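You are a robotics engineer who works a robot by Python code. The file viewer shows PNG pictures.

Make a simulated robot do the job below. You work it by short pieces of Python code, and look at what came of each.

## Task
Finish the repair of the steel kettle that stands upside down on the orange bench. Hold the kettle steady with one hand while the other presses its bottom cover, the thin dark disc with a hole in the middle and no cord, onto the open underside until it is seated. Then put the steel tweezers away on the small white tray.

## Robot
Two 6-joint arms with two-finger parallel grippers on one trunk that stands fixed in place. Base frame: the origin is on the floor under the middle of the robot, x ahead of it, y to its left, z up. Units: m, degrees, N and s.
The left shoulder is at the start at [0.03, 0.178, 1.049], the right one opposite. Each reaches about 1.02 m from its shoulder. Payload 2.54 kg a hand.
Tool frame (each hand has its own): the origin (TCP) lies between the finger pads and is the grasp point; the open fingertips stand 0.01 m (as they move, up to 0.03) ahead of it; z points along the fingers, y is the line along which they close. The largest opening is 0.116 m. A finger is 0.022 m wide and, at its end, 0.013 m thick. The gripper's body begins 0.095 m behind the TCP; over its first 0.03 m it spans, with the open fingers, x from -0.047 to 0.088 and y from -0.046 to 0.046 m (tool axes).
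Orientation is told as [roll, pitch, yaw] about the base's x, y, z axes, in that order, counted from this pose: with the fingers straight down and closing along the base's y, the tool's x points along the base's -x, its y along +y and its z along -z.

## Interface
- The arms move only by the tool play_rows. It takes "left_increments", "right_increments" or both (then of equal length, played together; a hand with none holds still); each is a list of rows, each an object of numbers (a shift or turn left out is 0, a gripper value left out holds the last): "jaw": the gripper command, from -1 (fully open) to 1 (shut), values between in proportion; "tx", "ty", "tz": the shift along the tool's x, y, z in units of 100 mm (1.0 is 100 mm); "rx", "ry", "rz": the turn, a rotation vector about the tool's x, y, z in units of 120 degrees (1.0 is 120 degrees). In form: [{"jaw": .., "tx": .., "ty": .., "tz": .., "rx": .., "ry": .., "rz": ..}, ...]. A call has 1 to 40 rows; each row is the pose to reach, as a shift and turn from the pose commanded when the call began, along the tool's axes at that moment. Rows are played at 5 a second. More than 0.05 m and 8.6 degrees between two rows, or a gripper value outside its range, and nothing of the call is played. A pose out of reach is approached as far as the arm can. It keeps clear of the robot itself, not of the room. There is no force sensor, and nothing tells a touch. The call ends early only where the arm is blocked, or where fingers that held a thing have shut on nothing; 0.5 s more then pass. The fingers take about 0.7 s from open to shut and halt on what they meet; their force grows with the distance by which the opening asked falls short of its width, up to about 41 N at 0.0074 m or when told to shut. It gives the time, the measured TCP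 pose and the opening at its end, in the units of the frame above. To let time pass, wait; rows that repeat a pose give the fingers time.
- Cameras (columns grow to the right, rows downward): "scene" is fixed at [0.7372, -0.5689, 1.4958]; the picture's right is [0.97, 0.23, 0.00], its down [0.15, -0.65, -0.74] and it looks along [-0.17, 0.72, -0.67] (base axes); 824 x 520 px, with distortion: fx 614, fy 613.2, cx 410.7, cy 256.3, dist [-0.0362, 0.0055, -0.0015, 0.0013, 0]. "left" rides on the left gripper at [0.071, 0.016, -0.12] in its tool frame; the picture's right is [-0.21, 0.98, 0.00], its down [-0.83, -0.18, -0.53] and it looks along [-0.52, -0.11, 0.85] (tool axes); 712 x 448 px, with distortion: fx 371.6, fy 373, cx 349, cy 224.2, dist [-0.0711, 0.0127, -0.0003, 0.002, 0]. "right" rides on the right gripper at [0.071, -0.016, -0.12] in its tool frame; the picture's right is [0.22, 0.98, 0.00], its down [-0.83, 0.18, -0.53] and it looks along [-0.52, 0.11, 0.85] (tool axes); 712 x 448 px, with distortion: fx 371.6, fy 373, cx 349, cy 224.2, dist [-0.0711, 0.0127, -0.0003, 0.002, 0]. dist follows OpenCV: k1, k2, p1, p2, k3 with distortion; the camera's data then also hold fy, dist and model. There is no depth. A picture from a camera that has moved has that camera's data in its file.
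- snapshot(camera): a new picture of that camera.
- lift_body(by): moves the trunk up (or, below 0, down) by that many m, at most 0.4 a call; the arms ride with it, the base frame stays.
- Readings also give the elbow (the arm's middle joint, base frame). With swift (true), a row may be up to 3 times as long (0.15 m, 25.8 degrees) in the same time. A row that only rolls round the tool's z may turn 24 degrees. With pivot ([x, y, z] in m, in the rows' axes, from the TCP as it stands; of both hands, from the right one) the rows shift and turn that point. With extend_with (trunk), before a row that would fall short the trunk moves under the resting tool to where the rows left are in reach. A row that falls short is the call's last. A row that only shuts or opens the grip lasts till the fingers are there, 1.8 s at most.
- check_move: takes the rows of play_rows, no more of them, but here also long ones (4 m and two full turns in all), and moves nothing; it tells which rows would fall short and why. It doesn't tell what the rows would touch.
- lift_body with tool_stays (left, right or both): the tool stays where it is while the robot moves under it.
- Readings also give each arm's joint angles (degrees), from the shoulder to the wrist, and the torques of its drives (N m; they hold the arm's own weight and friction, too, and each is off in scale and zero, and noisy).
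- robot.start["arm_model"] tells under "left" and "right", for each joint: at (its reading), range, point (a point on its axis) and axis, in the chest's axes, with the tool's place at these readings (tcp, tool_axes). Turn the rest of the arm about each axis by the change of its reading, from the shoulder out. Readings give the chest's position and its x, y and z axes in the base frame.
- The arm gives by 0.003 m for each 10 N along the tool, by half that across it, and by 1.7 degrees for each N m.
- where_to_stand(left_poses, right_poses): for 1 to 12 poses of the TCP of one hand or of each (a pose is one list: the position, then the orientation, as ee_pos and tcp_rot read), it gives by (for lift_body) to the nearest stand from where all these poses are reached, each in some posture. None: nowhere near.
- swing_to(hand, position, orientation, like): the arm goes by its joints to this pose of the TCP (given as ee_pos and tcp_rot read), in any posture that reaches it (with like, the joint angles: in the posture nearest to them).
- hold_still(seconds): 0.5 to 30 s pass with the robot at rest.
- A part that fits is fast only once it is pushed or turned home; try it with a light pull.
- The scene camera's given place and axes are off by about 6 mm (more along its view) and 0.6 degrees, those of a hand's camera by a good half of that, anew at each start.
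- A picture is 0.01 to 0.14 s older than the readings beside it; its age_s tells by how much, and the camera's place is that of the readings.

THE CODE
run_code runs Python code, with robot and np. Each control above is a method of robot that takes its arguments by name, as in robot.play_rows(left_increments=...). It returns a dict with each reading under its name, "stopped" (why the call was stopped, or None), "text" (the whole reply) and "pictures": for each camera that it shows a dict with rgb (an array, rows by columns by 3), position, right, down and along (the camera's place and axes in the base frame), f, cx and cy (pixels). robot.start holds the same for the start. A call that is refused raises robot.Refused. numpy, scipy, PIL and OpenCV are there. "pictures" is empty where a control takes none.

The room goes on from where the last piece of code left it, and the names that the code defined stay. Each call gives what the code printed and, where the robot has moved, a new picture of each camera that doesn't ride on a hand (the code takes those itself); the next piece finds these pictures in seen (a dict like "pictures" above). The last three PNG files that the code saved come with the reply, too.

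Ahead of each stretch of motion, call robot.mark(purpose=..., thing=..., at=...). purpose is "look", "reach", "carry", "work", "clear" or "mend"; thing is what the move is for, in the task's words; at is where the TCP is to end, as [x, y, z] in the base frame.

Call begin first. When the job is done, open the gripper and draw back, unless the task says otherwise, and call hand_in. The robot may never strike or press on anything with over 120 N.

Request:
begin()

```text
The code runs in /workdir/runs/start0.
t: 0.0
left_ee_pos: [0.3868, 0.2476, 1.1013]
left_tcp_rot: [-0.1, 0.1, 0.1]
left_finger_gap: 0.1159
left_joint angles: [11.1, -10.0, 0.0, 98.8, 0.0, 89.9, -11.1]
left_joint torques: [0.84, -8.17, 0.88, -12.64, -0.08, 0.09, -0.25]
left_elbow: [-0.0274, 0.1655, 1.4003]
right_ee_pos: [0.4878, -0.1597, 1.1663]
right_tcp_rot: [0.0, 0.1, -0.1]
right_finger_gap: 0.1159
right_joint angles: [-2.4, 4.6, 0.0, 88.0, 0.0, 89.9, 2.3]
right_joint torques: [-0.28, -17.86, 0.92, -13.28, 0.06, -0.02, 0.02]
right_elbow: [0.0574, -0.174, 1.4026]
trunk travel left (down, up): [-0.097, 0.443]
chest position: [0.0016, -0.0002, 1.049]
chest axes: [[1.0, 0.0004, -0.0019], [-0.0004, 1.0, -0.0002], [0.0019, 0.0002, 1.0]]
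at 0 s; pictures: scene
```

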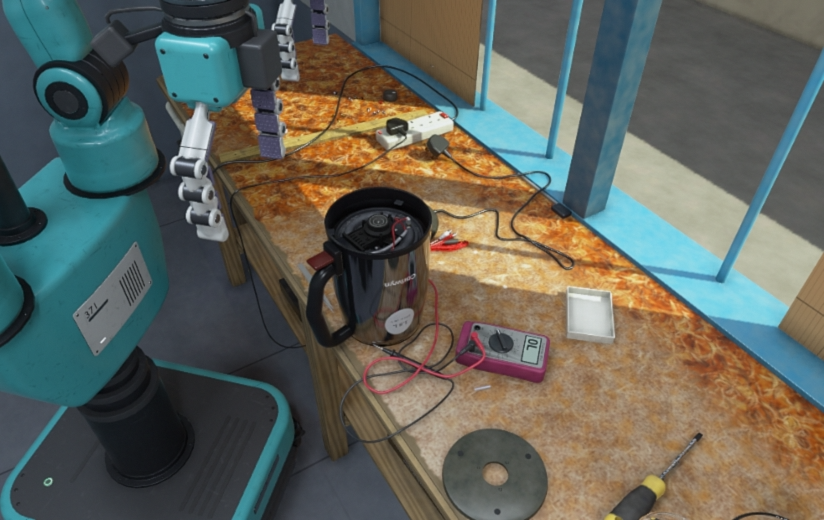

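```python
from PIL import Image
import json
s=robot.start
print({k:v for k,v in s.items() if k not in('pictures','text')})
P={}
for c in ['scene','left','right']:
    r=robot.snapshot(camera=c)
    p=r['pictures'][c]; P[c]=p
    print(c,{k:v for k,v in p.items() if k!='rgb'})
    im=Image.fromarray(p['rgb']); im.resize((im.width*2,im.height*2),Image.LANCZOS).save(c+'0.png')
```

```text
{'stopped': None, 't': 0.0, 'left_ee_pos': [0.3868, 0.2476, 1.1013], 'left_tcp_rot': [-0.1, 0.1, 0.1], 'left_finger_gap': 0.1159, 'left_joint angles': [11.1, -10.0, 0.0, 98.8, 0.0, 89.9, -11.1], 'left_joint torques': [0.84, -8.17, 0.88, -12.64, -0.08, 0.09, -0.25], 'left_elbow': [-0.0274, 0.1655, 1.4003], 'right_ee_pos': [0.4878, -0.1597, 1.1663], 'right_tcp_rot': [0.0, 0.1, -0.1], 'right_finger_gap': 0.1159, 'right_joint angles': [-2.4, 4.6, 0.0, 88.0, 0.0, 89.9, 2.3], 'right_joint torques': [-0.28, -17.86, 0.92, -13.28, 0.06, -0.02, 0.02], 'right_elbow': [0.0574, -0.174, 1.4026], 'trunk travel left (down, up)': [-0.097, 0.443], 'chest position': [0.0016, -0.0002, 1.049], 'chest axes': [[1.0, 0.0004, -0.0019], [-0.0004, 1.0, -0.0002], [0.0019, 0.0002, 1.0]], 'arm_model': {'left': {'at': [11.13, -10.0, 0.0, 98.81, 0.01, 89.94, -11.11], 'range': [[-129.0, 129.0], [-52.0, 84.0], [0.0, 0.0], [28.0, 167.0], [-164.0, 164.0], [-115.0, 115.0], [-172.0, 172.0]], 'point': [[0.0283, 0.178, -0.1623], [0.028, 0.1779, 0.0014], [0.0097, 0.1744, 0.1058], [-0.033, 0.166, 0.3495], [0.2836, 0.2283, 0.3001], [0.3817, 0.2476, 0.3003], [0.3819, 0.2476, 0.2353]], 'axis': [[-0.0019, -0.0002, 1.0], [0.0, 0.0, 0.0], [0.0, 0.0, 0.0], [0.0, 0.0, 0.0], [-0.9812, -0.193, -0.0019], [-0.193, 0.9812, -0.0003], [-0.0029, -0.0002, 1.0]], 'slides': [False, False, False, False, False, False, False], 'tcp': [0.3824, 0.2476,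 0.0553], 'tool_axes': [[-1.0, -0.0004, -0.0029], [-0.0004, 1.0, 0.0002], [0.0029, 0.0002, -1.0]]}, 'right': {'at': [-2.36, 4.61, 0.0, 88.01, -0.01, 89.94, 2.34], 'range': [[-129.0, 129.0], [-52.0, 84.0], [0.0, 0.0], [28.0, 167.0], [-164.0, 164.0], [-115.0, 115.0], [-172.0, 172.0]], 'point': [[0.0283, -0.1783, -0.1624], [0.028, -0.1783, 0.0013], [0.0363, -0.178, 0.1071], [0.0557, -0.1772, 0.3539], [0.3816, -0.1638, 0.3658], [0.4815, -0.1596, 0.366], [0.4817, -0.1596, 0.301]], 'axis': [[0.0019, 0.0002, -1.0], [0.0, 0.0, 0.0], [0.0, 0.0, 0.0], [0.0, 0.0, 0.0], [0.9992, 0.0412, 0.0019], [-0.0412, 0.9991, 0.0], [0.0029, 0.0001, -1.0]], 'slides': [False, False, False, False, False, False, False], 'tcp': [0.4822, -0.1596, 0.121], 'tool_axes': [[-1.0, -0.0004, -0.0029], [-0.0004, 1.0, 0.0001], [0.0029, 0.0001, -1.0]]}}}
scene {'position': array([ 0.7372, -0.5689,  1.4958]), 'right': array([0.9735, 0.2287, 0.    ]), 'down': array([ 0.1534, -0.6532, -0.7415]), 'along': array([-0.1695,  0.7218, -0.671 ]), 'f': 614.0, 'cx': 410.7, 'cy': 256.3, 'fy': 613.2, 'dist': array([-0.0362,  0.0055, -0.0015,  0.0013,  0.    ]), 'model': 'radial', 'age_s': 0.107}
left {'position': array([0.3164, 0.2645, 1.2215]), 'right': array([ 2.147e-01,  9.767e-01, -8.000e-04]), 'down': array([ 0.8265, -0.1813,  0.533 ]), 'along': array([ 0.5204, -0.1152, -0.8461]), 'f': 371.6, 'cx': 349.0, 'cy': 224.2, 'fy': 373.0, 'dist': array([-0.0711,  0.0127, -0.0003,  0.002 ,  0.    ]), 'model': 'radial', 'age_s': 0.106}
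right {'position': array([ 0.4164, -0.1778,  1.2862]), 'right': array([-2.139e-01,  9.768e-01, -6.000e-04]), 'down': array([0.8266, 0.1812, 0.5328]), 'along': array([ 0.5206,  0.1134, -0.8463]), 'f': 371.6, 'cx': 349.0, 'cy': 224.2, 'fy': 373.0, 'dist': array([-0.0711,  0.0127, -0.0003,  0.002 ,  0.    ]), 'model': 'radial', 'age_s': 0.098}
at 0 s; pictures: scene0.png, left0.png, right0.png
```

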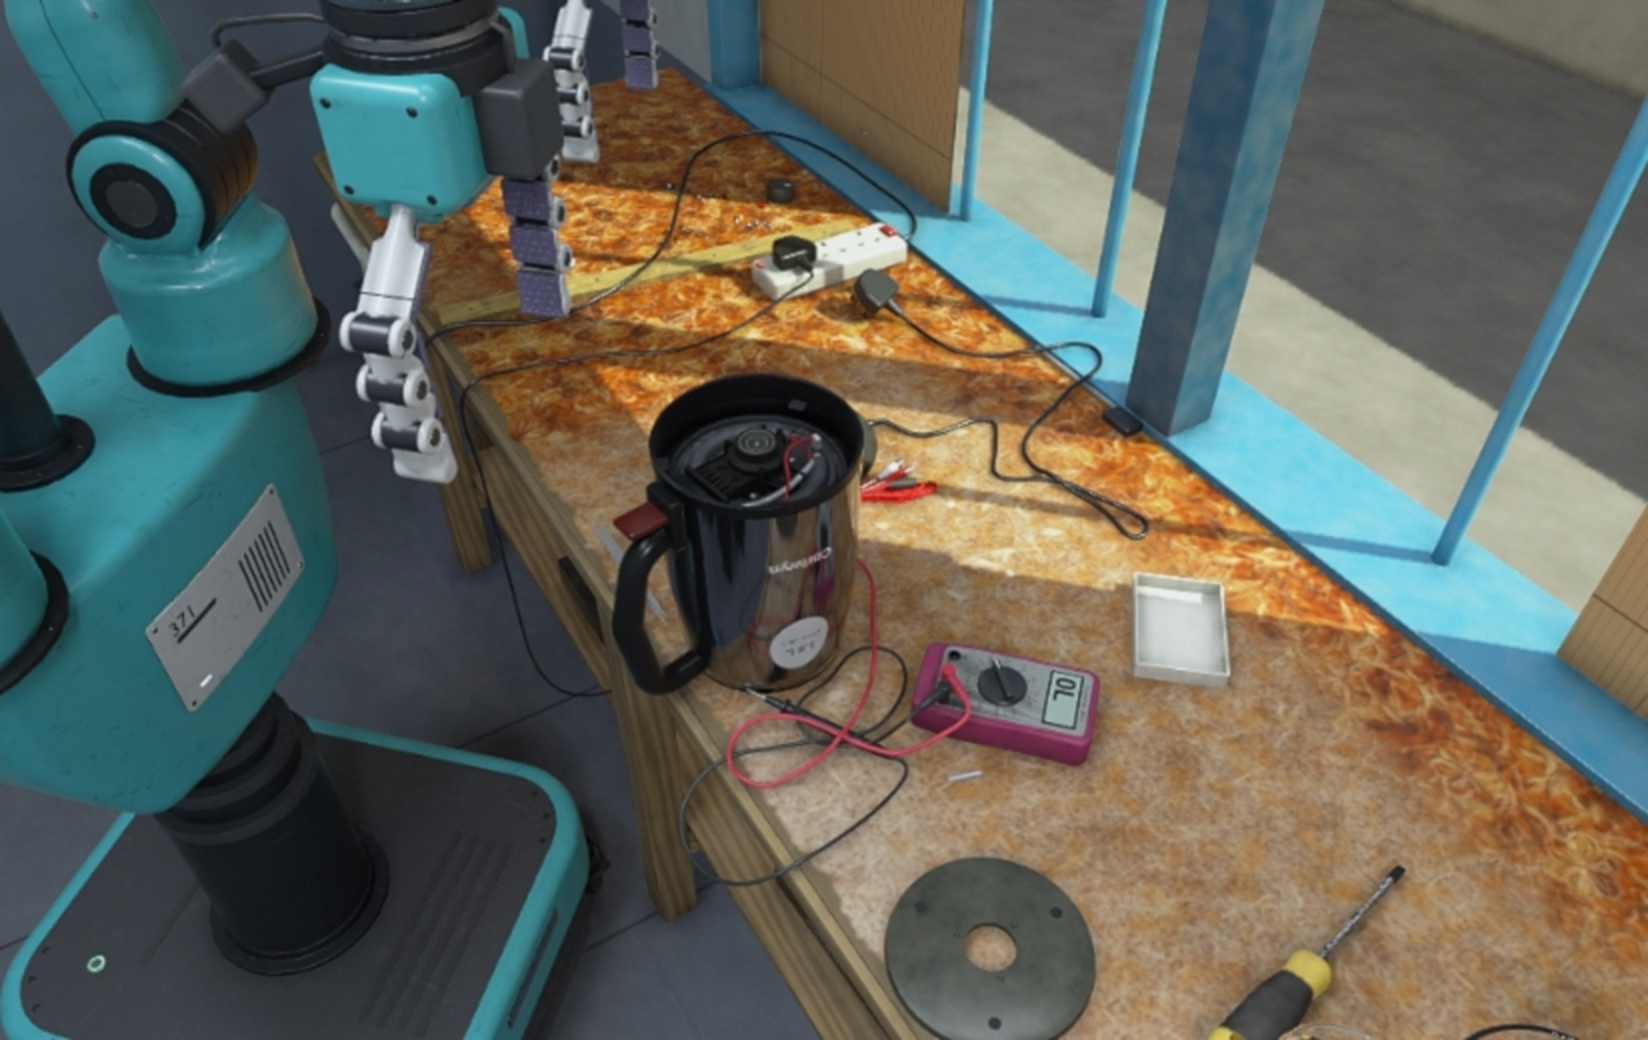

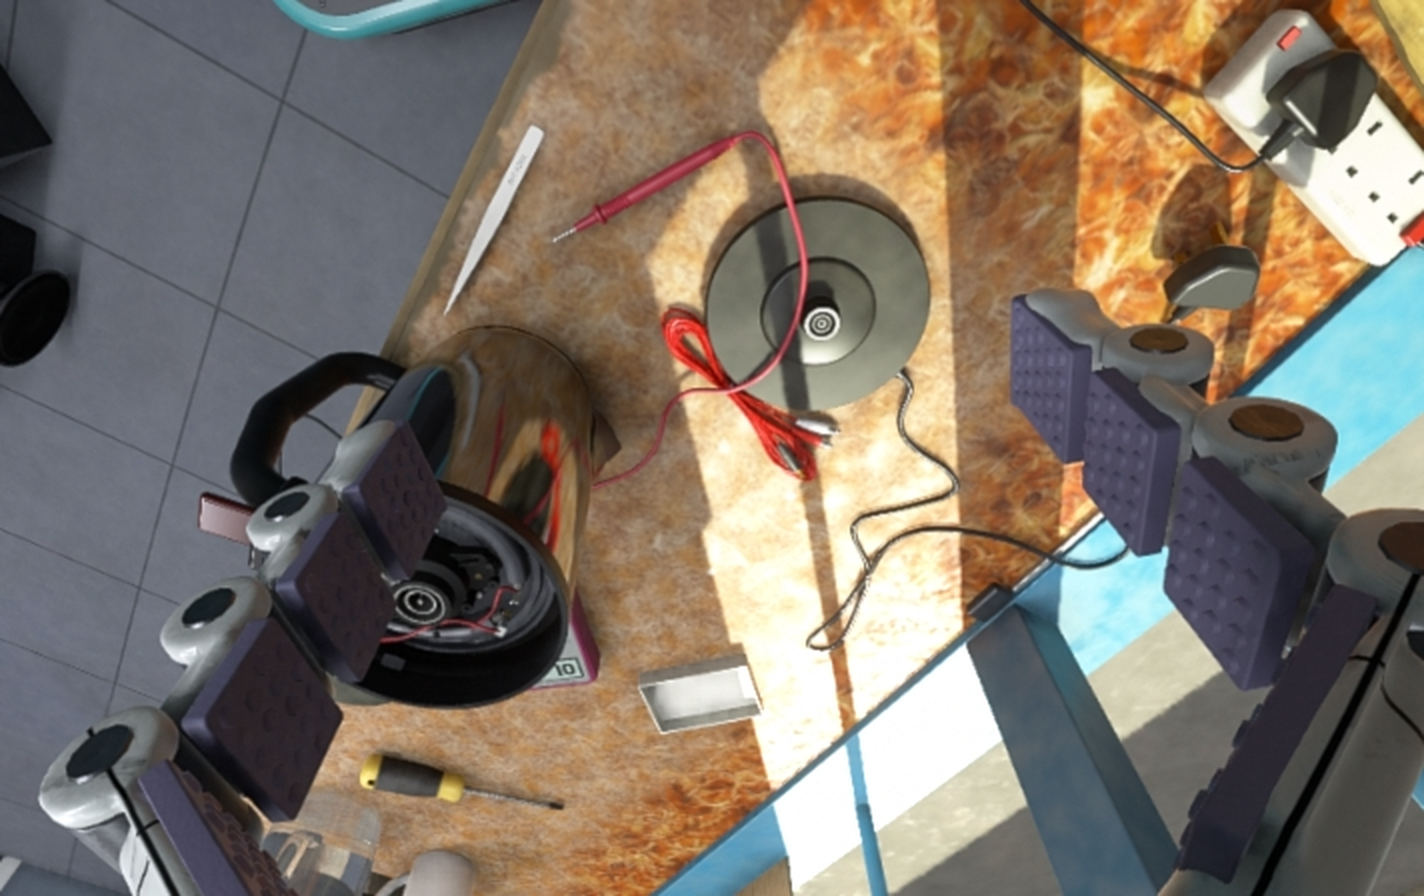

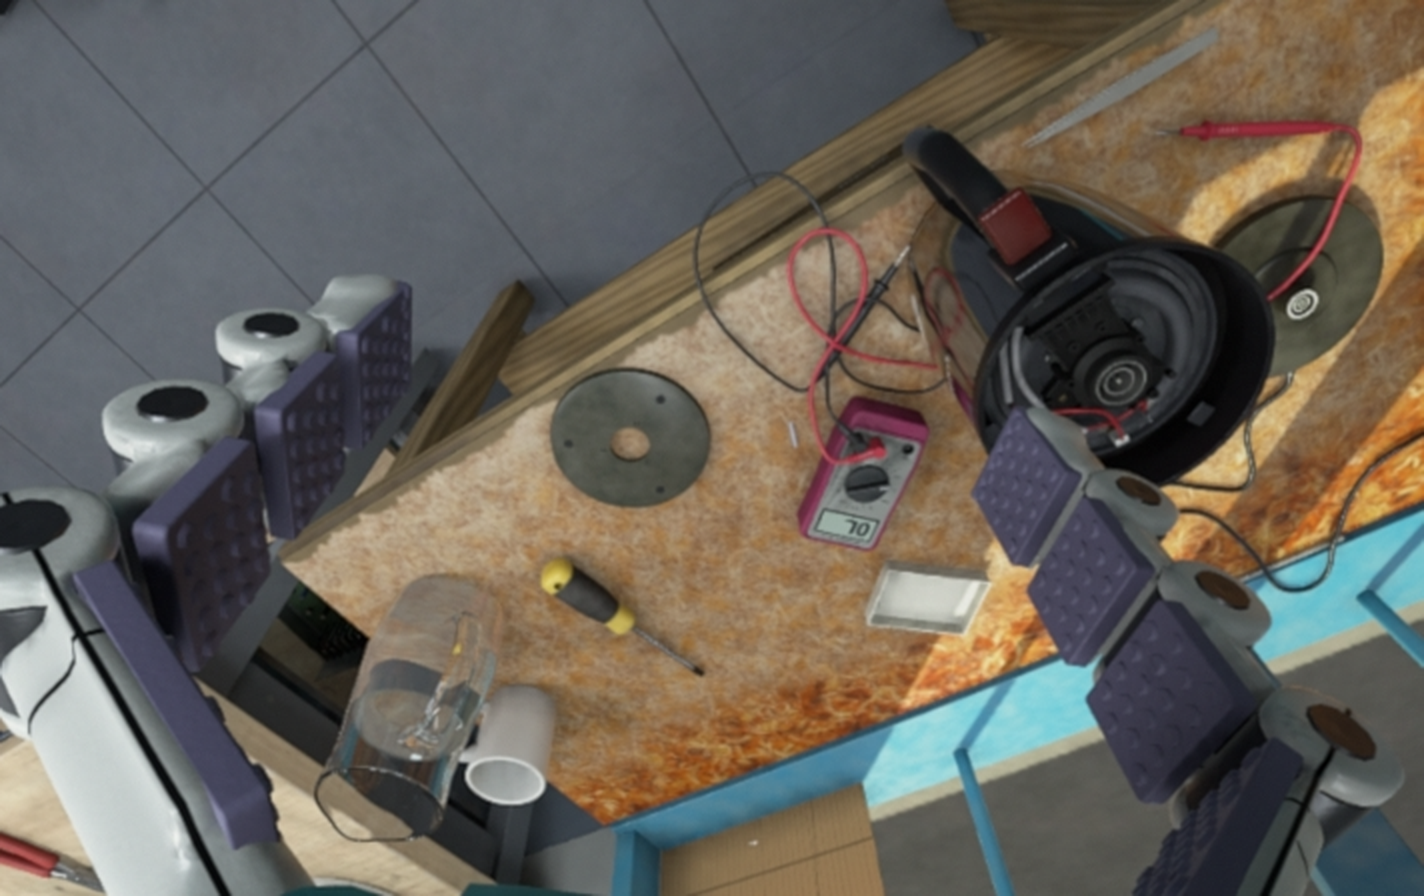

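```python
import cv2
from scipy.spatial.transform import Rotation as Rot
from scipy.optimize import least_squares
from PIL import ImageDraw
np.set_printoptions(precision=4,suppress=True)
def K(p): return np.array([[p['f'],0,p['cx']],[0,p['fy'],p['cy']],[0,0,1.]])
def Rm(p): return np.array([p['right'],p['down'],p['along']],float)
def ray(p,uv):
    n=cv2.undistortPoints(np.array(uv,float).reshape(1,1,2),K(p),np.array(p['dist'],float)).ravel()
    d=Rm(p).T@np.array([n[0],n[1],1]); return np.array(p['position'],float),d/np.linalg.norm(d)
def proj(p,X):
    X=np.atleast_2d(np.array(X,float)); c=(X-p['position'])@Rm(p).T
    return cv2.projectPoints(c,np.zeros(3),np.zeros(3),K(p),np.array(p['dist'],float))[0].reshape(-1,2)
def onz(p,uv,z):
    o,d=ray(p,uv); return o+d*(z-o[2])/d[2]
def tri(obs):
    A=np.zeros((3,3));b=np.zeros(3);rs=[]
    for p,uv in obs:
        o,d=ray(p,uv);M=np.eye(3)-np.outer(d,d);A+=M;b+=M@o;rs.append((o,M))
    X=np.linalg.solve(A,b); return X,np.array([np.linalg.norm(M@(X-o)) for o,M in rs])
def crop(p,box,sc,name,gamma=1.0,pts=None,grid=20):
    a=(255*(p['rgb']/255.)**gamma).astype(np.uint8)
    im=Image.fromarray(a).crop(box); im=im.resize((im.width*sc,im.height*sc),Image.BICUBIC)
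    d=ImageDraw.Draw(im)
    if grid:
        for x in range((box[0]//grid+1)*grid,box[2],grid):
            X=(x-box[0]+.5)*sc; d.line([X,0,X,8],fill='yellow'); d.text((X+2,8),str(x),fill='yellow')
        for y in range((box[1]//grid+1)*grid,box[3],grid):
            Y=(y-box[1]+.5)*sc; d.line([0,Y,8,Y],fill='yellow'); d.text((10,Y-5),str(y),fill='yellow')
    if pts is not None:
        for u,v in pts:
            X=(u-box[0]+.5)*sc;Y=(v-box[1]+.5)*sc; d.ellipse([X-1.5,Y-1.5,X+1.5,Y+1.5],fill='lime')
    im.save(name)
crop(P['scene'],(285,170,475,360),6,'a.png',0.6)
crop(P['right'],(440,50,660,260),5,'b.png',0.6)
crop(P['left'],(90,150,320,370),5,'c.png',0.6)
```

```text
at 0 s; pictures: a.png, b.png, c.png
```

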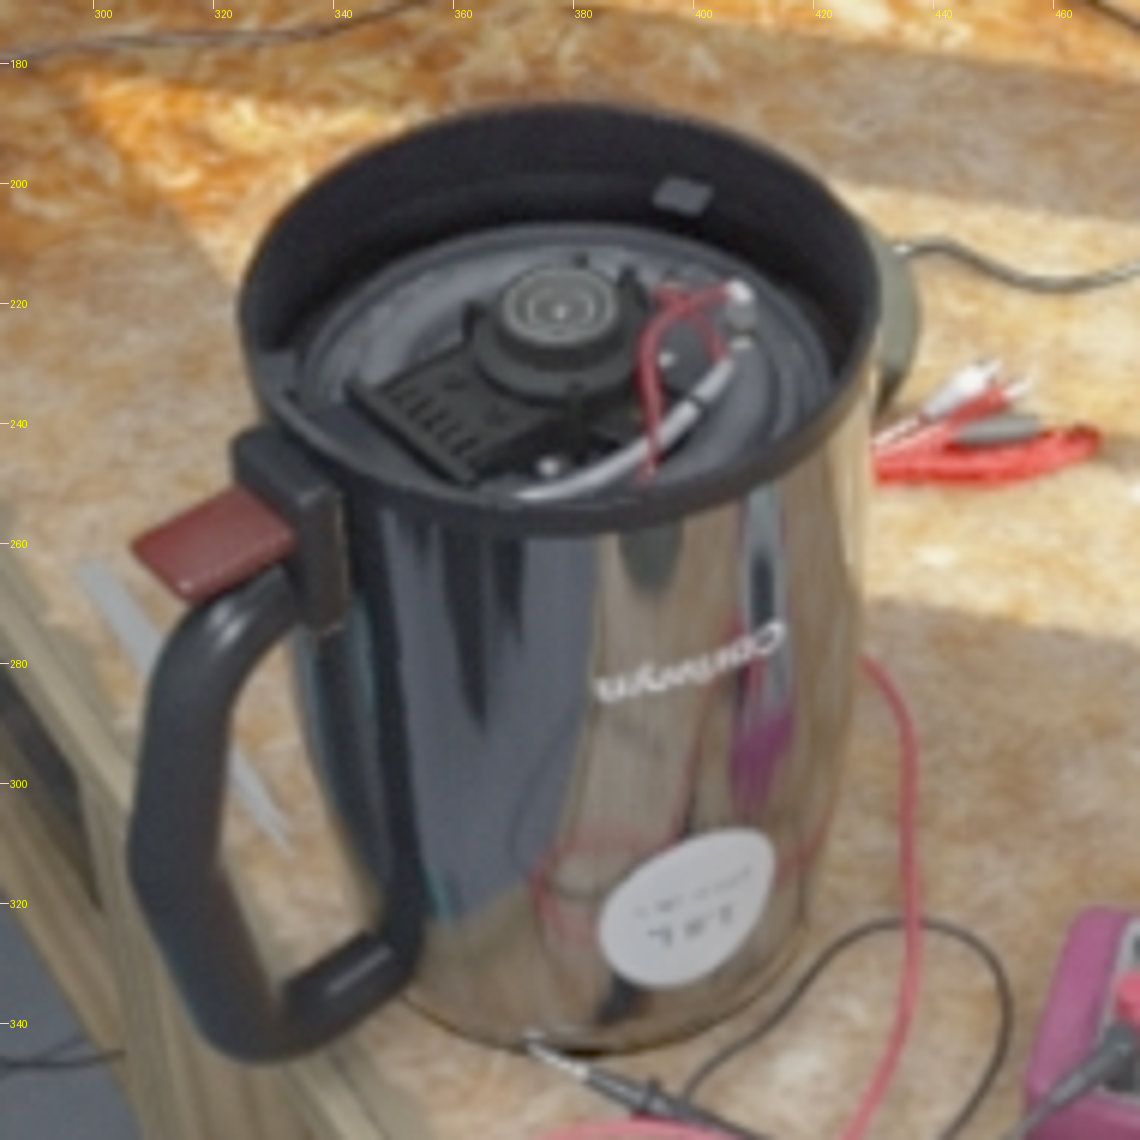

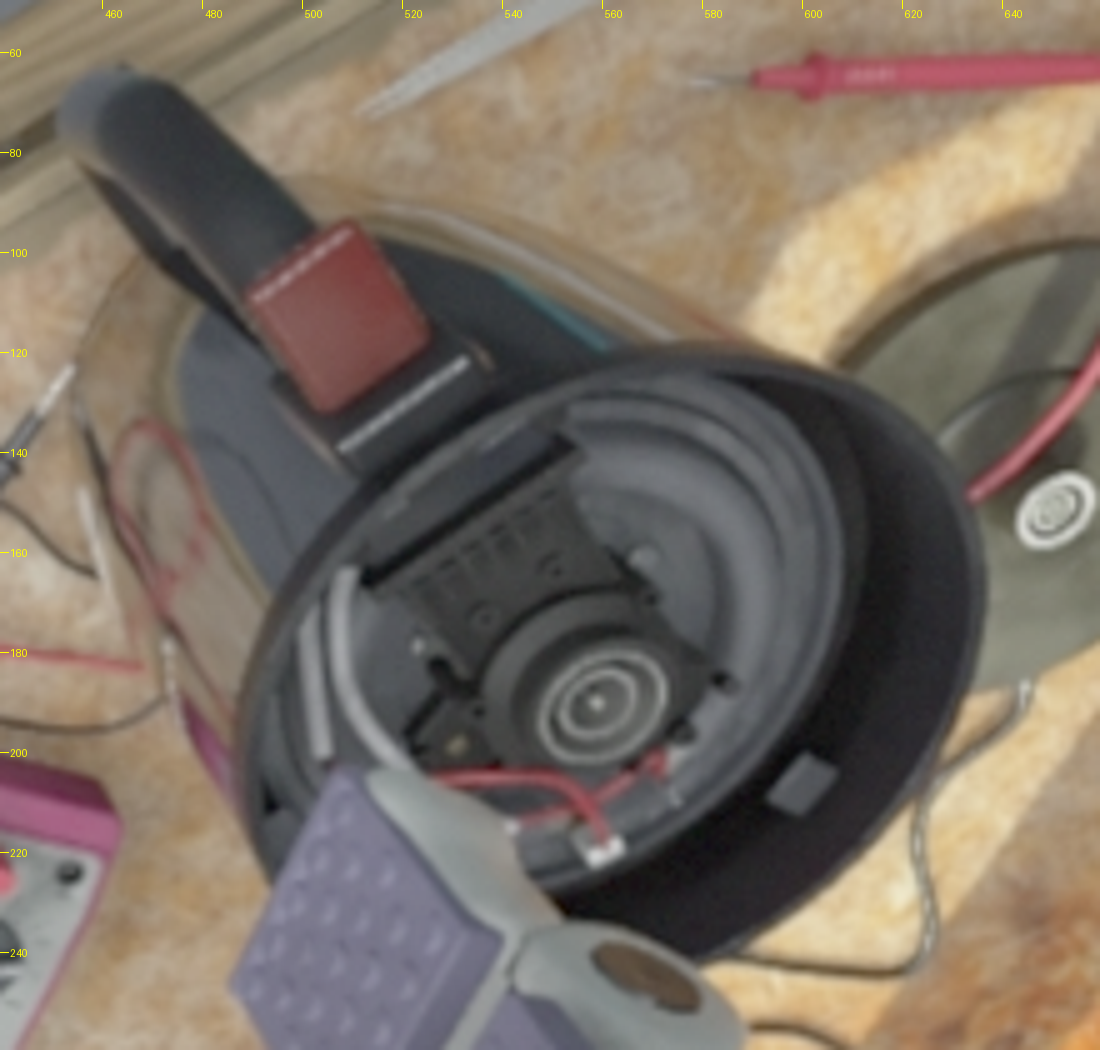

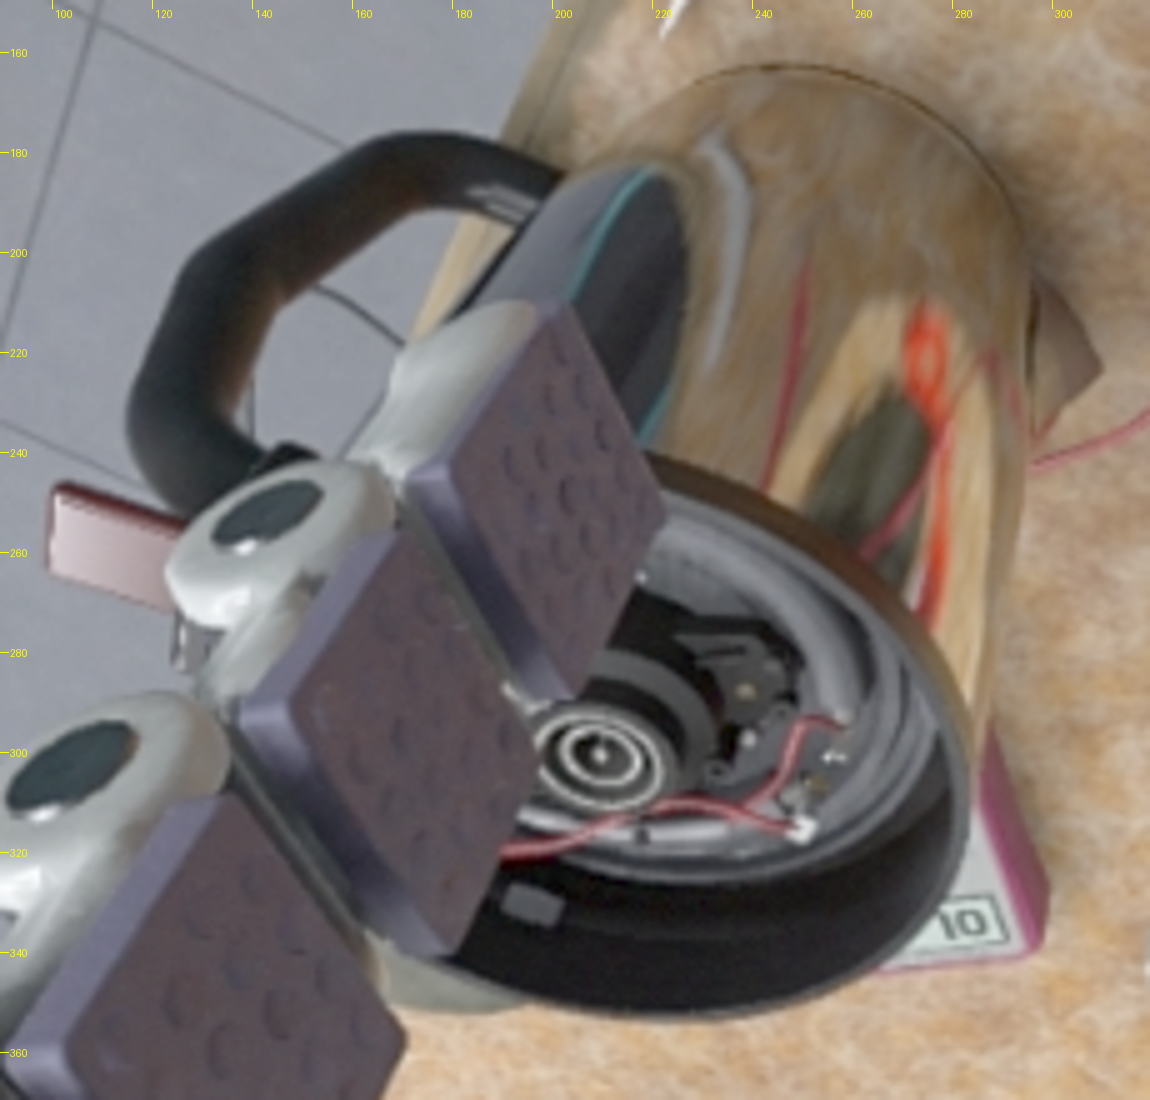

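```python
crop(P['scene'],(410,410,570,520),8,'a.png',0.7,grid=10)
crop(P['right'],(255,160,375,270),9,'b.png',0.7,grid=10)
crop(P['left'],(190,40,330,180),8,'c.png',1,grid=10)
```

```text
at 0 s; pictures: a.png, b.png, c.png
```

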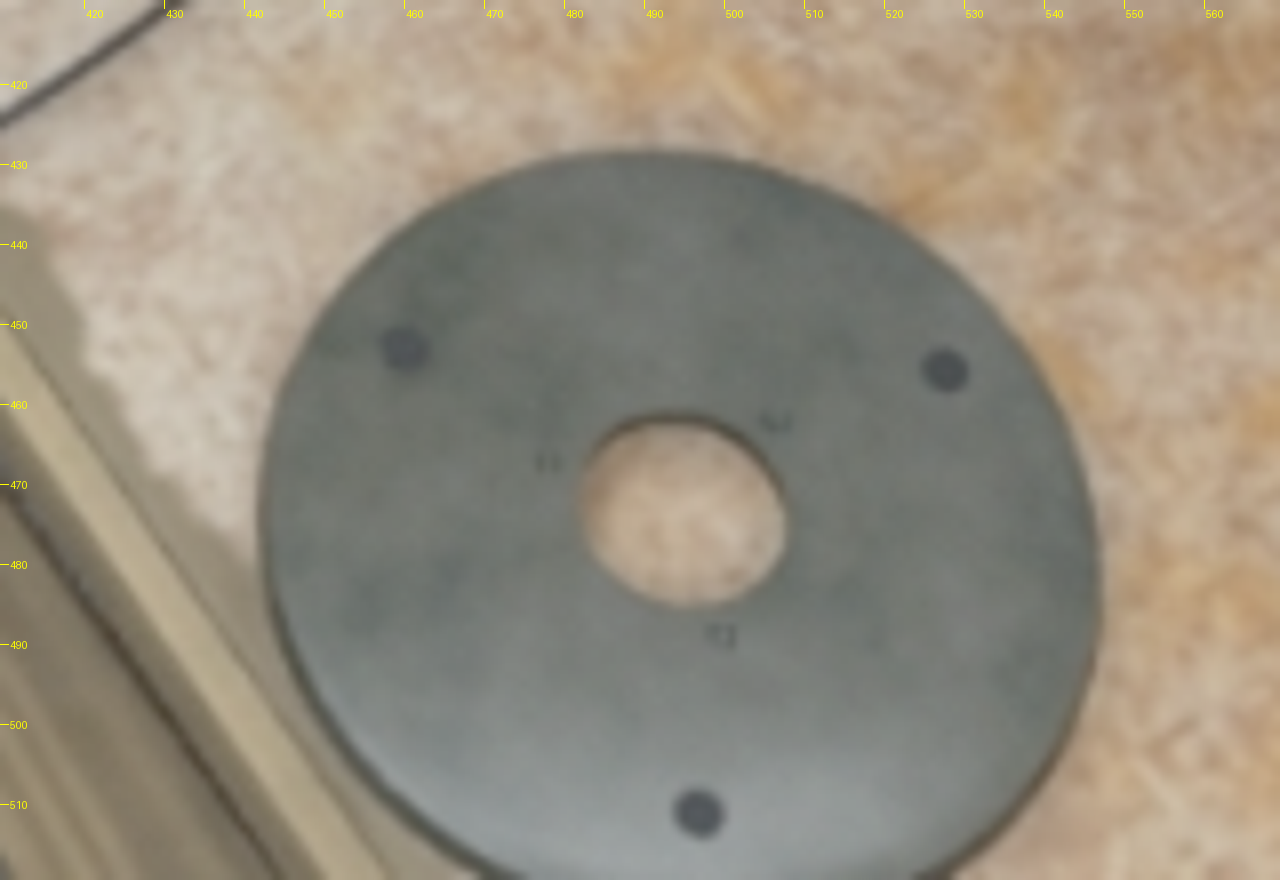

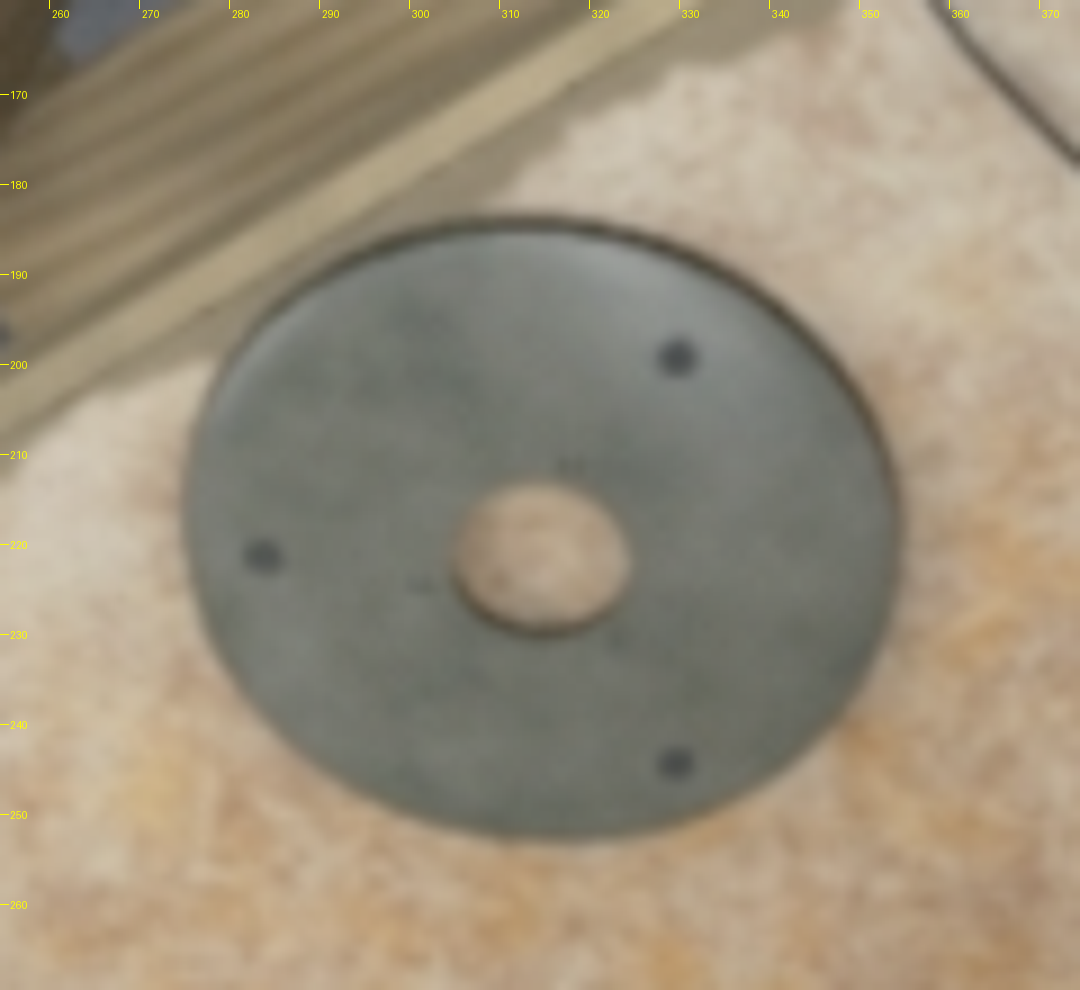

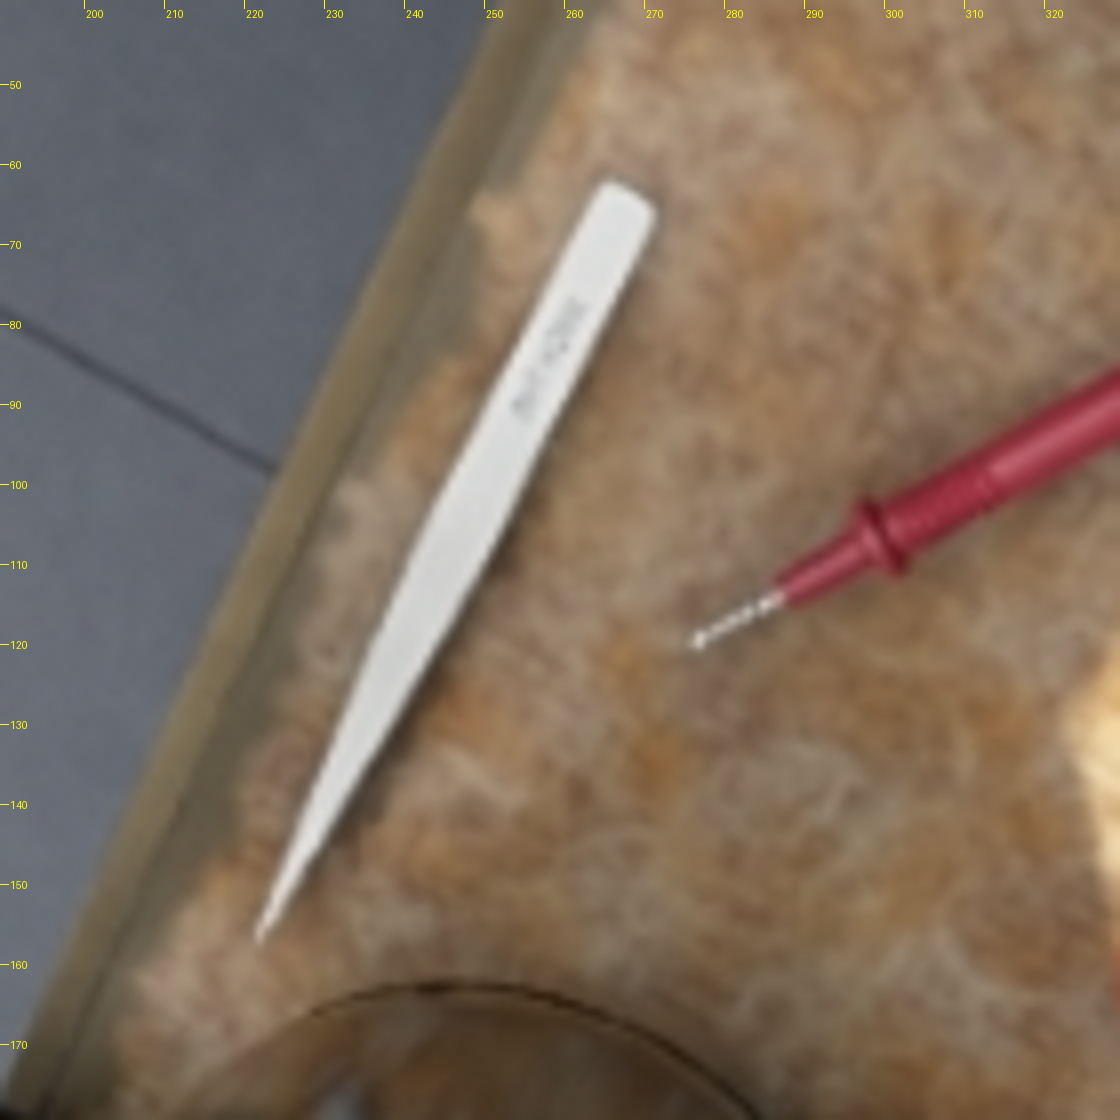

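```python
crop(P['scene'],(545,270,635,360),10,'a.png',1,grid=10)
crop(P['right'],(390,245,510,335),9,'b.png',1,grid=10)
crop(P['left'],(300,305,400,385),10,'c.png',1,grid=10)
```

```text
at 0 s; pictures: a.png, b.png, c.png
```

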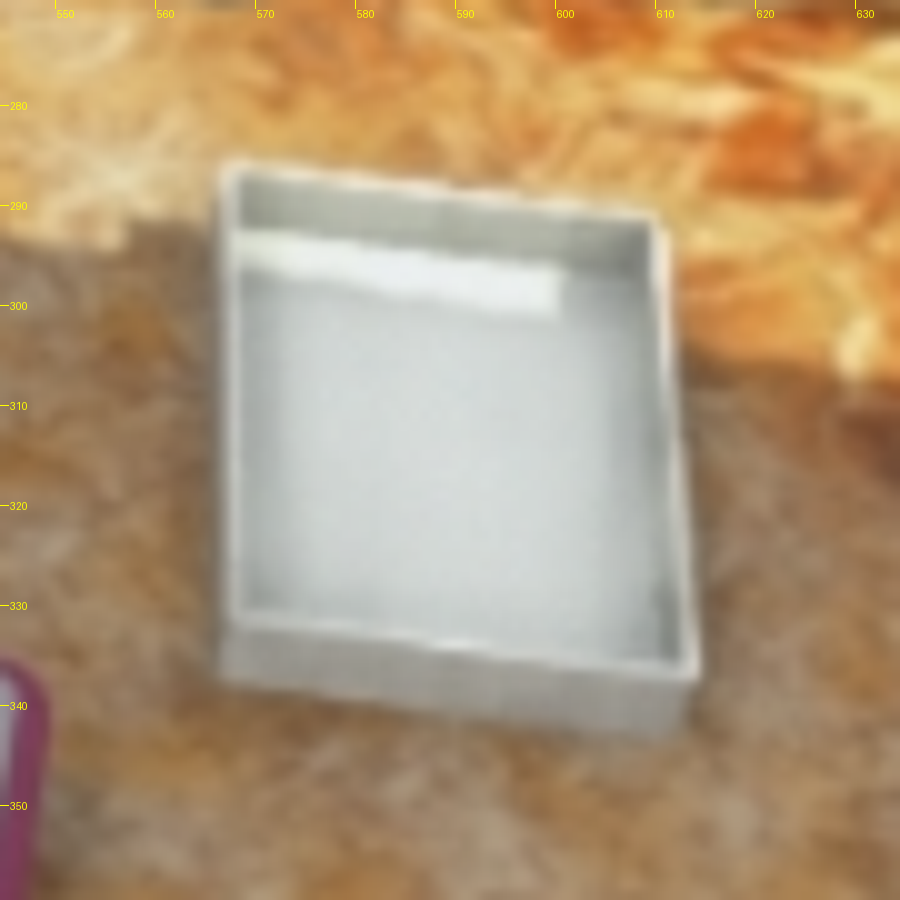

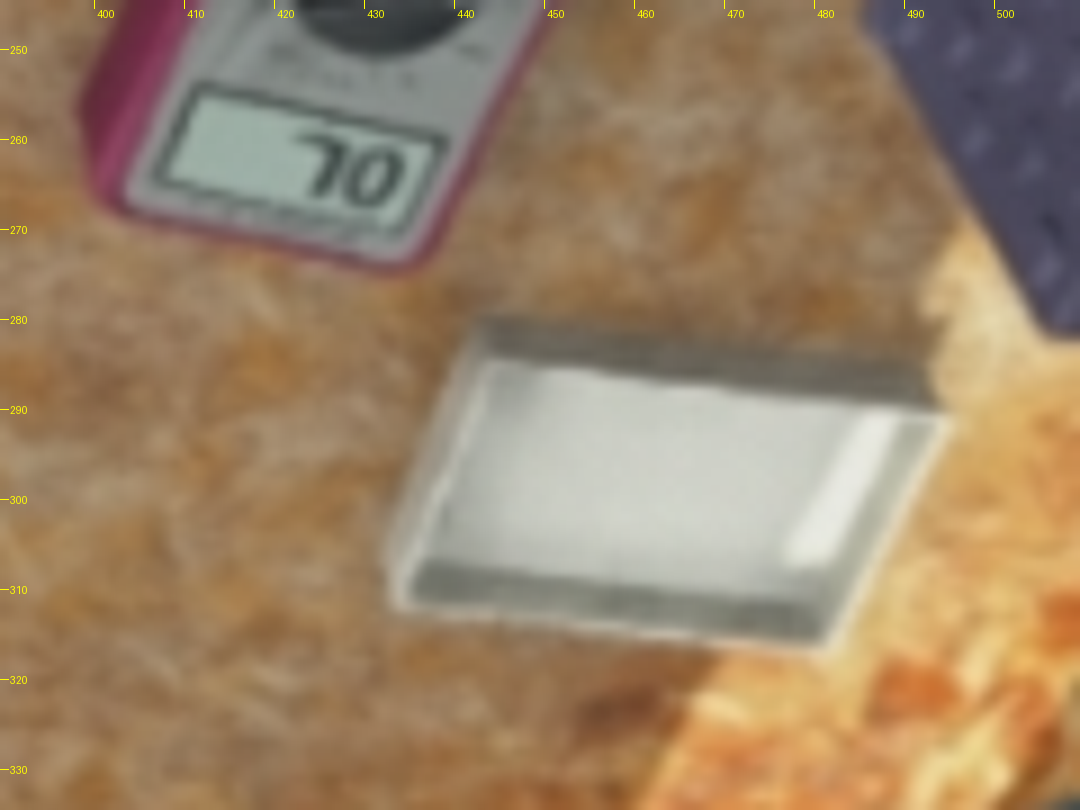

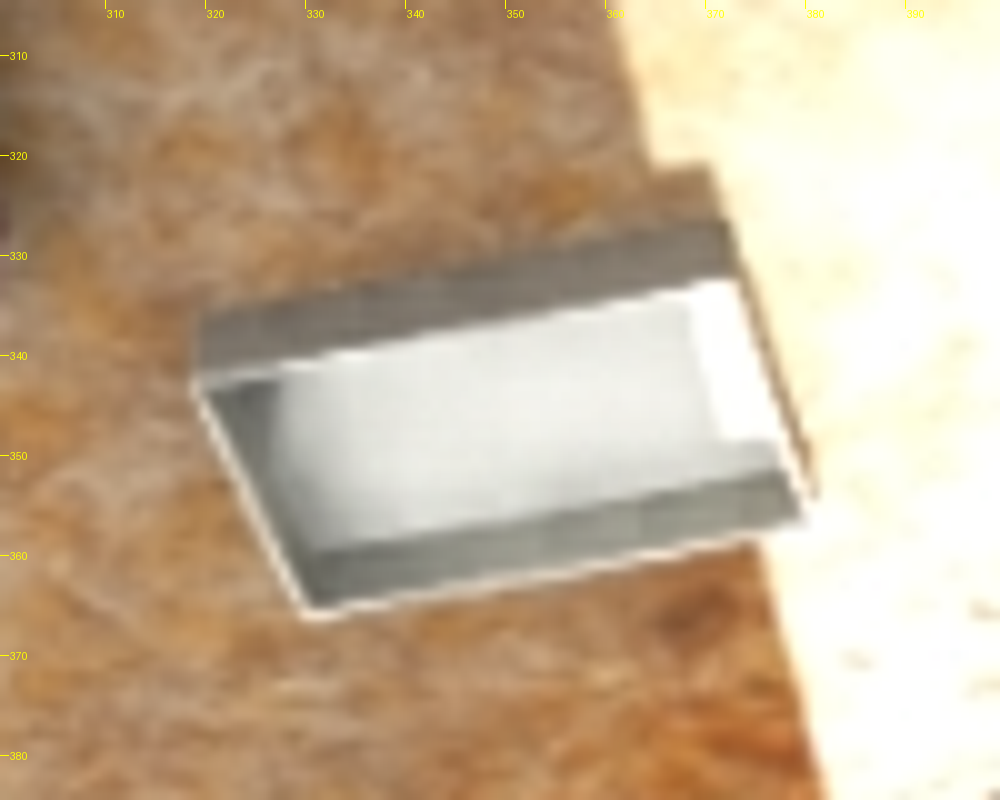

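```python
obs={
'conn':dict(scene=(377.8,221.5),right=(558.9,190.1),left=(209.9,300.3)),
'term':dict(scene=(407.5,217.8),right=(559.9,219.5),left=(249.5,315.1)),
'tabA':dict(scene=(398.2,202),right=(599.9,206.1)),
't1':dict(scene=(567.5,331.3),right=(443.7,284.8),left=(319.2,343)),
't2':dict(scene=(613.7,336.6),right=(433.7,311.7),left=(330.2,365.8)),
't3':dict(scene=(567.3,286.3),right=(494.6,290.9),left=(372.9,332.8)),
't4':dict(scene=(610.3,291.2),right=(481.3,316.4),left=(380.5,356.8)),
'd1':dict(scene=(459.9,453),right=(329.8,199.3)),
'd2':dict(scene=(527.6,455.7),right=(329.6,244.3)),
'd3':dict(scene=(496.8,511.2),right=(283.7,221.4)),
'twtip':dict(scene=(333,309.5),right=(512,72.6),left=(221.8,157.3)),
'twend':dict(scene=(299.5,263.7),right=(608.5,17.5),left=(268.3,64)),
'probe':dict(left=(275.7,120),right=(577,66)),
'baseconn':dict(left=(410.5,161.2),right=(650.7,151.7)),
'sdtip':dict(scene=(699.8,433.8),right=(351,336),left=(281,402)),
}
for k,o in obs.items(): print(k,*tri([(P[c],uv) for c,uv in o.items()]))
def adj(p,x):
    q=dict(p); R=Rm(p); 
    U,_,Vt=np.linalg.svd(R); R=U@Vt
    q['position']=np.array(p['position'])+R.T@x[:3]
    R2=Rot.from_rotvec(x[3:]).as_matrix()@R
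    q['right'],q['down'],q['along']=R2; return q
cams=['scene','left','right']; keys=list(obs)
X0=np.array([tri([(P[c],uv) for c,uv in obs[k].items()])[0] for k in keys])
sig=np.array([[.004,.004,.006,.006,.006,.006],[.002,.002,.003,.0035,.0035,.0035],[.002,.002,.003,.0035,.0035,.0035]])
def res(v):
    C=v[:18].reshape(3,6);X=v[18:].reshape(-1,3);r=[(C/sig).ravel()]
    Q={c:adj(P[c],C[i]) for i,c in enumerate(cams)}
    for k,x in zip(keys,X):
        for c,uv in obs[k].items(): r.append((proj(Q[c],x)[0]-uv)/.5)
    return np.concatenate(r)
so=least_squares(res,np.r_[np.zeros(18),X0.ravel()],loss='soft_l1',x_scale=.01)
C=so.x[:18].reshape(3,6);X=dict(zip(keys,so.x[18:].reshape(-1,3)))
print(C,so.cost);[print(k,v) for k,v in X.items()]
Q={c:adj(P[c],C[i]) for i,c in enumerate(cams)}
```

```text
conn [0.5383 0.0722 0.9522] [0.0028 0.0039 0.0014]
term [0.5743 0.099  0.9435] [0.0037 0.0045 0.001 ]
tabA [0.5502 0.1379 0.9392] [0.0038 0.0038]
t1 [0.83   0.0946 0.7689] [0.0033 0.0047 0.0014]
t2 [0.8992 0.0989 0.7691] [0.0041 0.0041 0.0002]
t3 [0.8249 0.1951 0.7684] [0.0037 0.0046 0.0009]
t4 [0.894  0.1979 0.7685] [0.0051 0.005  0.0004]
d1 [ 0.7016 -0.1454  0.7631] [0.0032 0.0032]
d2 [ 0.7889 -0.1291  0.7621] [0.0034 0.0034]
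d3 [ 0.7592 -0.2128  0.7623] [0.0031 0.0031]
twtip [0.4587 0.0593 0.7643] [0.0036 0.0049 0.0017]
twend [0.364  0.1557 0.7589] [0.003  0.0036 0.0007]
probe [0.4288 0.1433 0.7564] [0.0019 0.0019]
baseconn [0.509  0.3002 0.7827] [0.0022 0.0022]
sdtip [ 1.0157 -0.0412  0.7562] [0.0042 0.0039 0.0005]
[[ 0.0009  0.0024  0.0011  0.0024  0.0022 -0.0024]
 [-0.0008 -0.0015  0.0002  0.0007  0.0002 -0.0008]
 [ 0.0006  0.002  -0.0011  0.001  -0.0003 -0.0015]] 6.667955758433413
conn [0.5387 0.0716 0.9509]
term [0.5749 0.0982 0.9421]
tabA [0.5511 0.138  0.9376]
t1 [0.8304 0.0934 0.7677]
t2 [0.8997 0.0977 0.7679]
t3 [0.8254 0.1941 0.7671]
t4 [0.8946 0.1968 0.7673]
d1 [ 0.7028 -0.1463  0.7609]
d2 [ 0.7899 -0.1302  0.7607]
d3 [ 0.7603 -0.2141  0.7608]
twtip [0.4589 0.059  0.7621]
twend [0.3638 0.1557 0.757 ]
probe [0.4288 0.144  0.759 ]
baseconn [0.5088 0.2999 0.7857]
sdtip [ 1.0163 -0.0426  0.7553]
at 0 s; pictures: none, as the robot has not moved
```

```python
def topview(p,z,x0,x1,y0,y1,res_,name,gamma=.8):
    # picture: up = +x, left = +y
    xs=np.arange(x1,x0,-res_);ys=np.arange(y1,y0,-res_)
    G=np.stack([*np.meshgrid(xs,ys,indexing='ij'),np.full((len(xs),len(ys)),z)],-1)
    c=(G-p['position'])@Rm(p).T; x=c[...,0]/c[...,2];y=c[...,1]/c[...,2];r2=x*x+y*y
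    k1,k2,p1,p2,_=p['dist']; f=1+k1*r2+k2*r2*r2
    u=(x*f+2*p1*x*y+p2*(r2+2*x*x))*p['f']+p['cx'];v=(y*f+p1*(r2+2*y*y)+2*p2*x*y)*p['fy']+p['cy']
    a=cv2.remap((255*(p['rgb']/255.)**gamma).astype(np.uint8),u.astype('f4'),v.astype('f4'),cv2.INTER_CUBIC)
    im=Image.fromarray(a);d=ImageDraw.Draw(im)
    for x in np.arange(np.ceil(x0*20)/20,x1,.05):
        for y in np.arange(np.ceil(y0*20)/20,y1,.05):
            U=(y1-y)/res_;V=(x1-x)/res_; d.line([U-3,V,U+3,V],fill='lime');d.line([U,V-3,U,V+3],fill='lime')
            if abs(y-np.ceil(y0*20)/20)<1e-6:d.text((2,V),'%.2f'%x,fill='lime')
            if abs(x-np.ceil(x0*20)/20)<1e-6:d.text((U,2),'%.2f'%y,fill='lime')
    im.save(name)
topview(Q['scene'],.755,.25,1.1,-.45,.5,.0008,'a.png')
topview(Q['right'],.755,.25,1.1,-.45,.5,.0008,'b.png')
topview(Q['left'],.755,.15,1.0,-.25,.7,.0008,'c.png')
def cp(pts,o,sc): return np.array(pts)/sc+o-.5
rim={'scene':cp([(240,310),(268,228),(340,160),(450,115),(570,102),(700,118),(800,170),(862,235),(880,300),(866,360),(810,430),(700,487),(560,509),(440,500),(350,470)],(285,170),6),
'right':cp([(690,360),(800,366),(900,415),(965,500),(987,600),(965,730),(900,830),(800,920),(720,958),(245,780),(265,670),(320,570),(420,465),(550,392)],(440,50),5),
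'left':cp([(969,820),(940,910),(870,975),(780,1010),(680,1022),(570,1005),(470,970),(945,720),(870,615),(780,545),(690,495)],(90,150),5)}
def circ(c,r,n=90): 
    a=np.linspace(0,2*np.pi,n,endpoint=False);return np.array(c)+np.c_[r*np.cos(a),r*np.sin(a),0*a]
def fitc(D,x0):
    def f(v): return np.array([np.linalg.norm(onz(p,uv,v[2])[:2]-v[:2])-v[3] for p,U in D for uv in U])
    s=least_squares(f,x0);return s.x,s.fun
print(fitc([(Q[c],U) for c,U in rim.items()],[.54,.07,.955,.075]))
cov={'scene':cp([(257,510),(280,380),(350,275),(480,182),(650,149),(800,177),(950,265),(1050,400),(1098,560)],(410,410),8),
'right':cp([(183,520),(215,660),(320,775),(450,830),(570,843),(720,813),(840,715),(895,600)],(255,160),9)}
covn={'scene':cp([(285,620),(335,730),(410,815),(1010,815)],(410,410),8),'right':cp([(350,272),(530,231),(700,272),(820,360)],(255,160),9)}
print(fitc([(Q[c],U) for c,U in list(cov.items())+list(covn.items())],[.75,-.16,.76,.07]))
hole={'scene':cp([(580,500),(610,435),(675,410),(750,440),(789,520),(760,583),(690,607),(615,575)],(410,410),8),
'right':cp([(450,560),(475,505),(540,481),(605,505),(633,560),(605,620),(540,642),(475,617)],(255,160),9)}
print(fitc([(Q[c],U) for c,U in hole.items()],[.75,-.16,.76,.017]))
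```

```text
(array([0.5388, 0.0719, 0.9566, 0.0749]), array([-0.0006, -0.0003,  0.0006,  0.0008, -0.0001,  0.    , -0.002 ,
       -0.0013, -0.0006,  0.    ,  0.0011,  0.0014,  0.0009,  0.0015,
        0.0017, -0.0008, -0.0004, -0.0005, -0.0002,  0.0007,  0.0033,
        0.0032,  0.0025, -0.0005, -0.    ,  0.0001, -0.0002,  0.    ,
       -0.0005, -0.0005,  0.0002,  0.0005,  0.0002,  0.0003, -0.0018,
       -0.0031, -0.0018, -0.002 , -0.0017, -0.    ]))
(array([ 0.7508, -0.1639,  0.7579,  0.0671]), array([ 0.0006,  0.0005, -0.0004, -0.0001,  0.0003,  0.0002, -0.    ,
       -0.0012, -0.0004, -0.0008,  0.0002,  0.0005, -0.0003, -0.0003,
        0.0007, -0.0001,  0.0005, -0.0007,  0.0003,  0.0007,  0.001 ,
       -0.0007, -0.0002, -0.0003, -0.0001]))
(array([ 0.7516, -0.1631,  0.7591,  0.0171]), array([-0.0003, -0.0004,  0.    , -0.0005, -0.0005, -0.0002, -0.    ,
       -0.0002, -0.0001, -0.0001,  0.0005,  0.0005,  0.0001,  0.    ,
        0.0006,  0.0006]))
at 0 s; pictures: a.png, b.png, c.png
```

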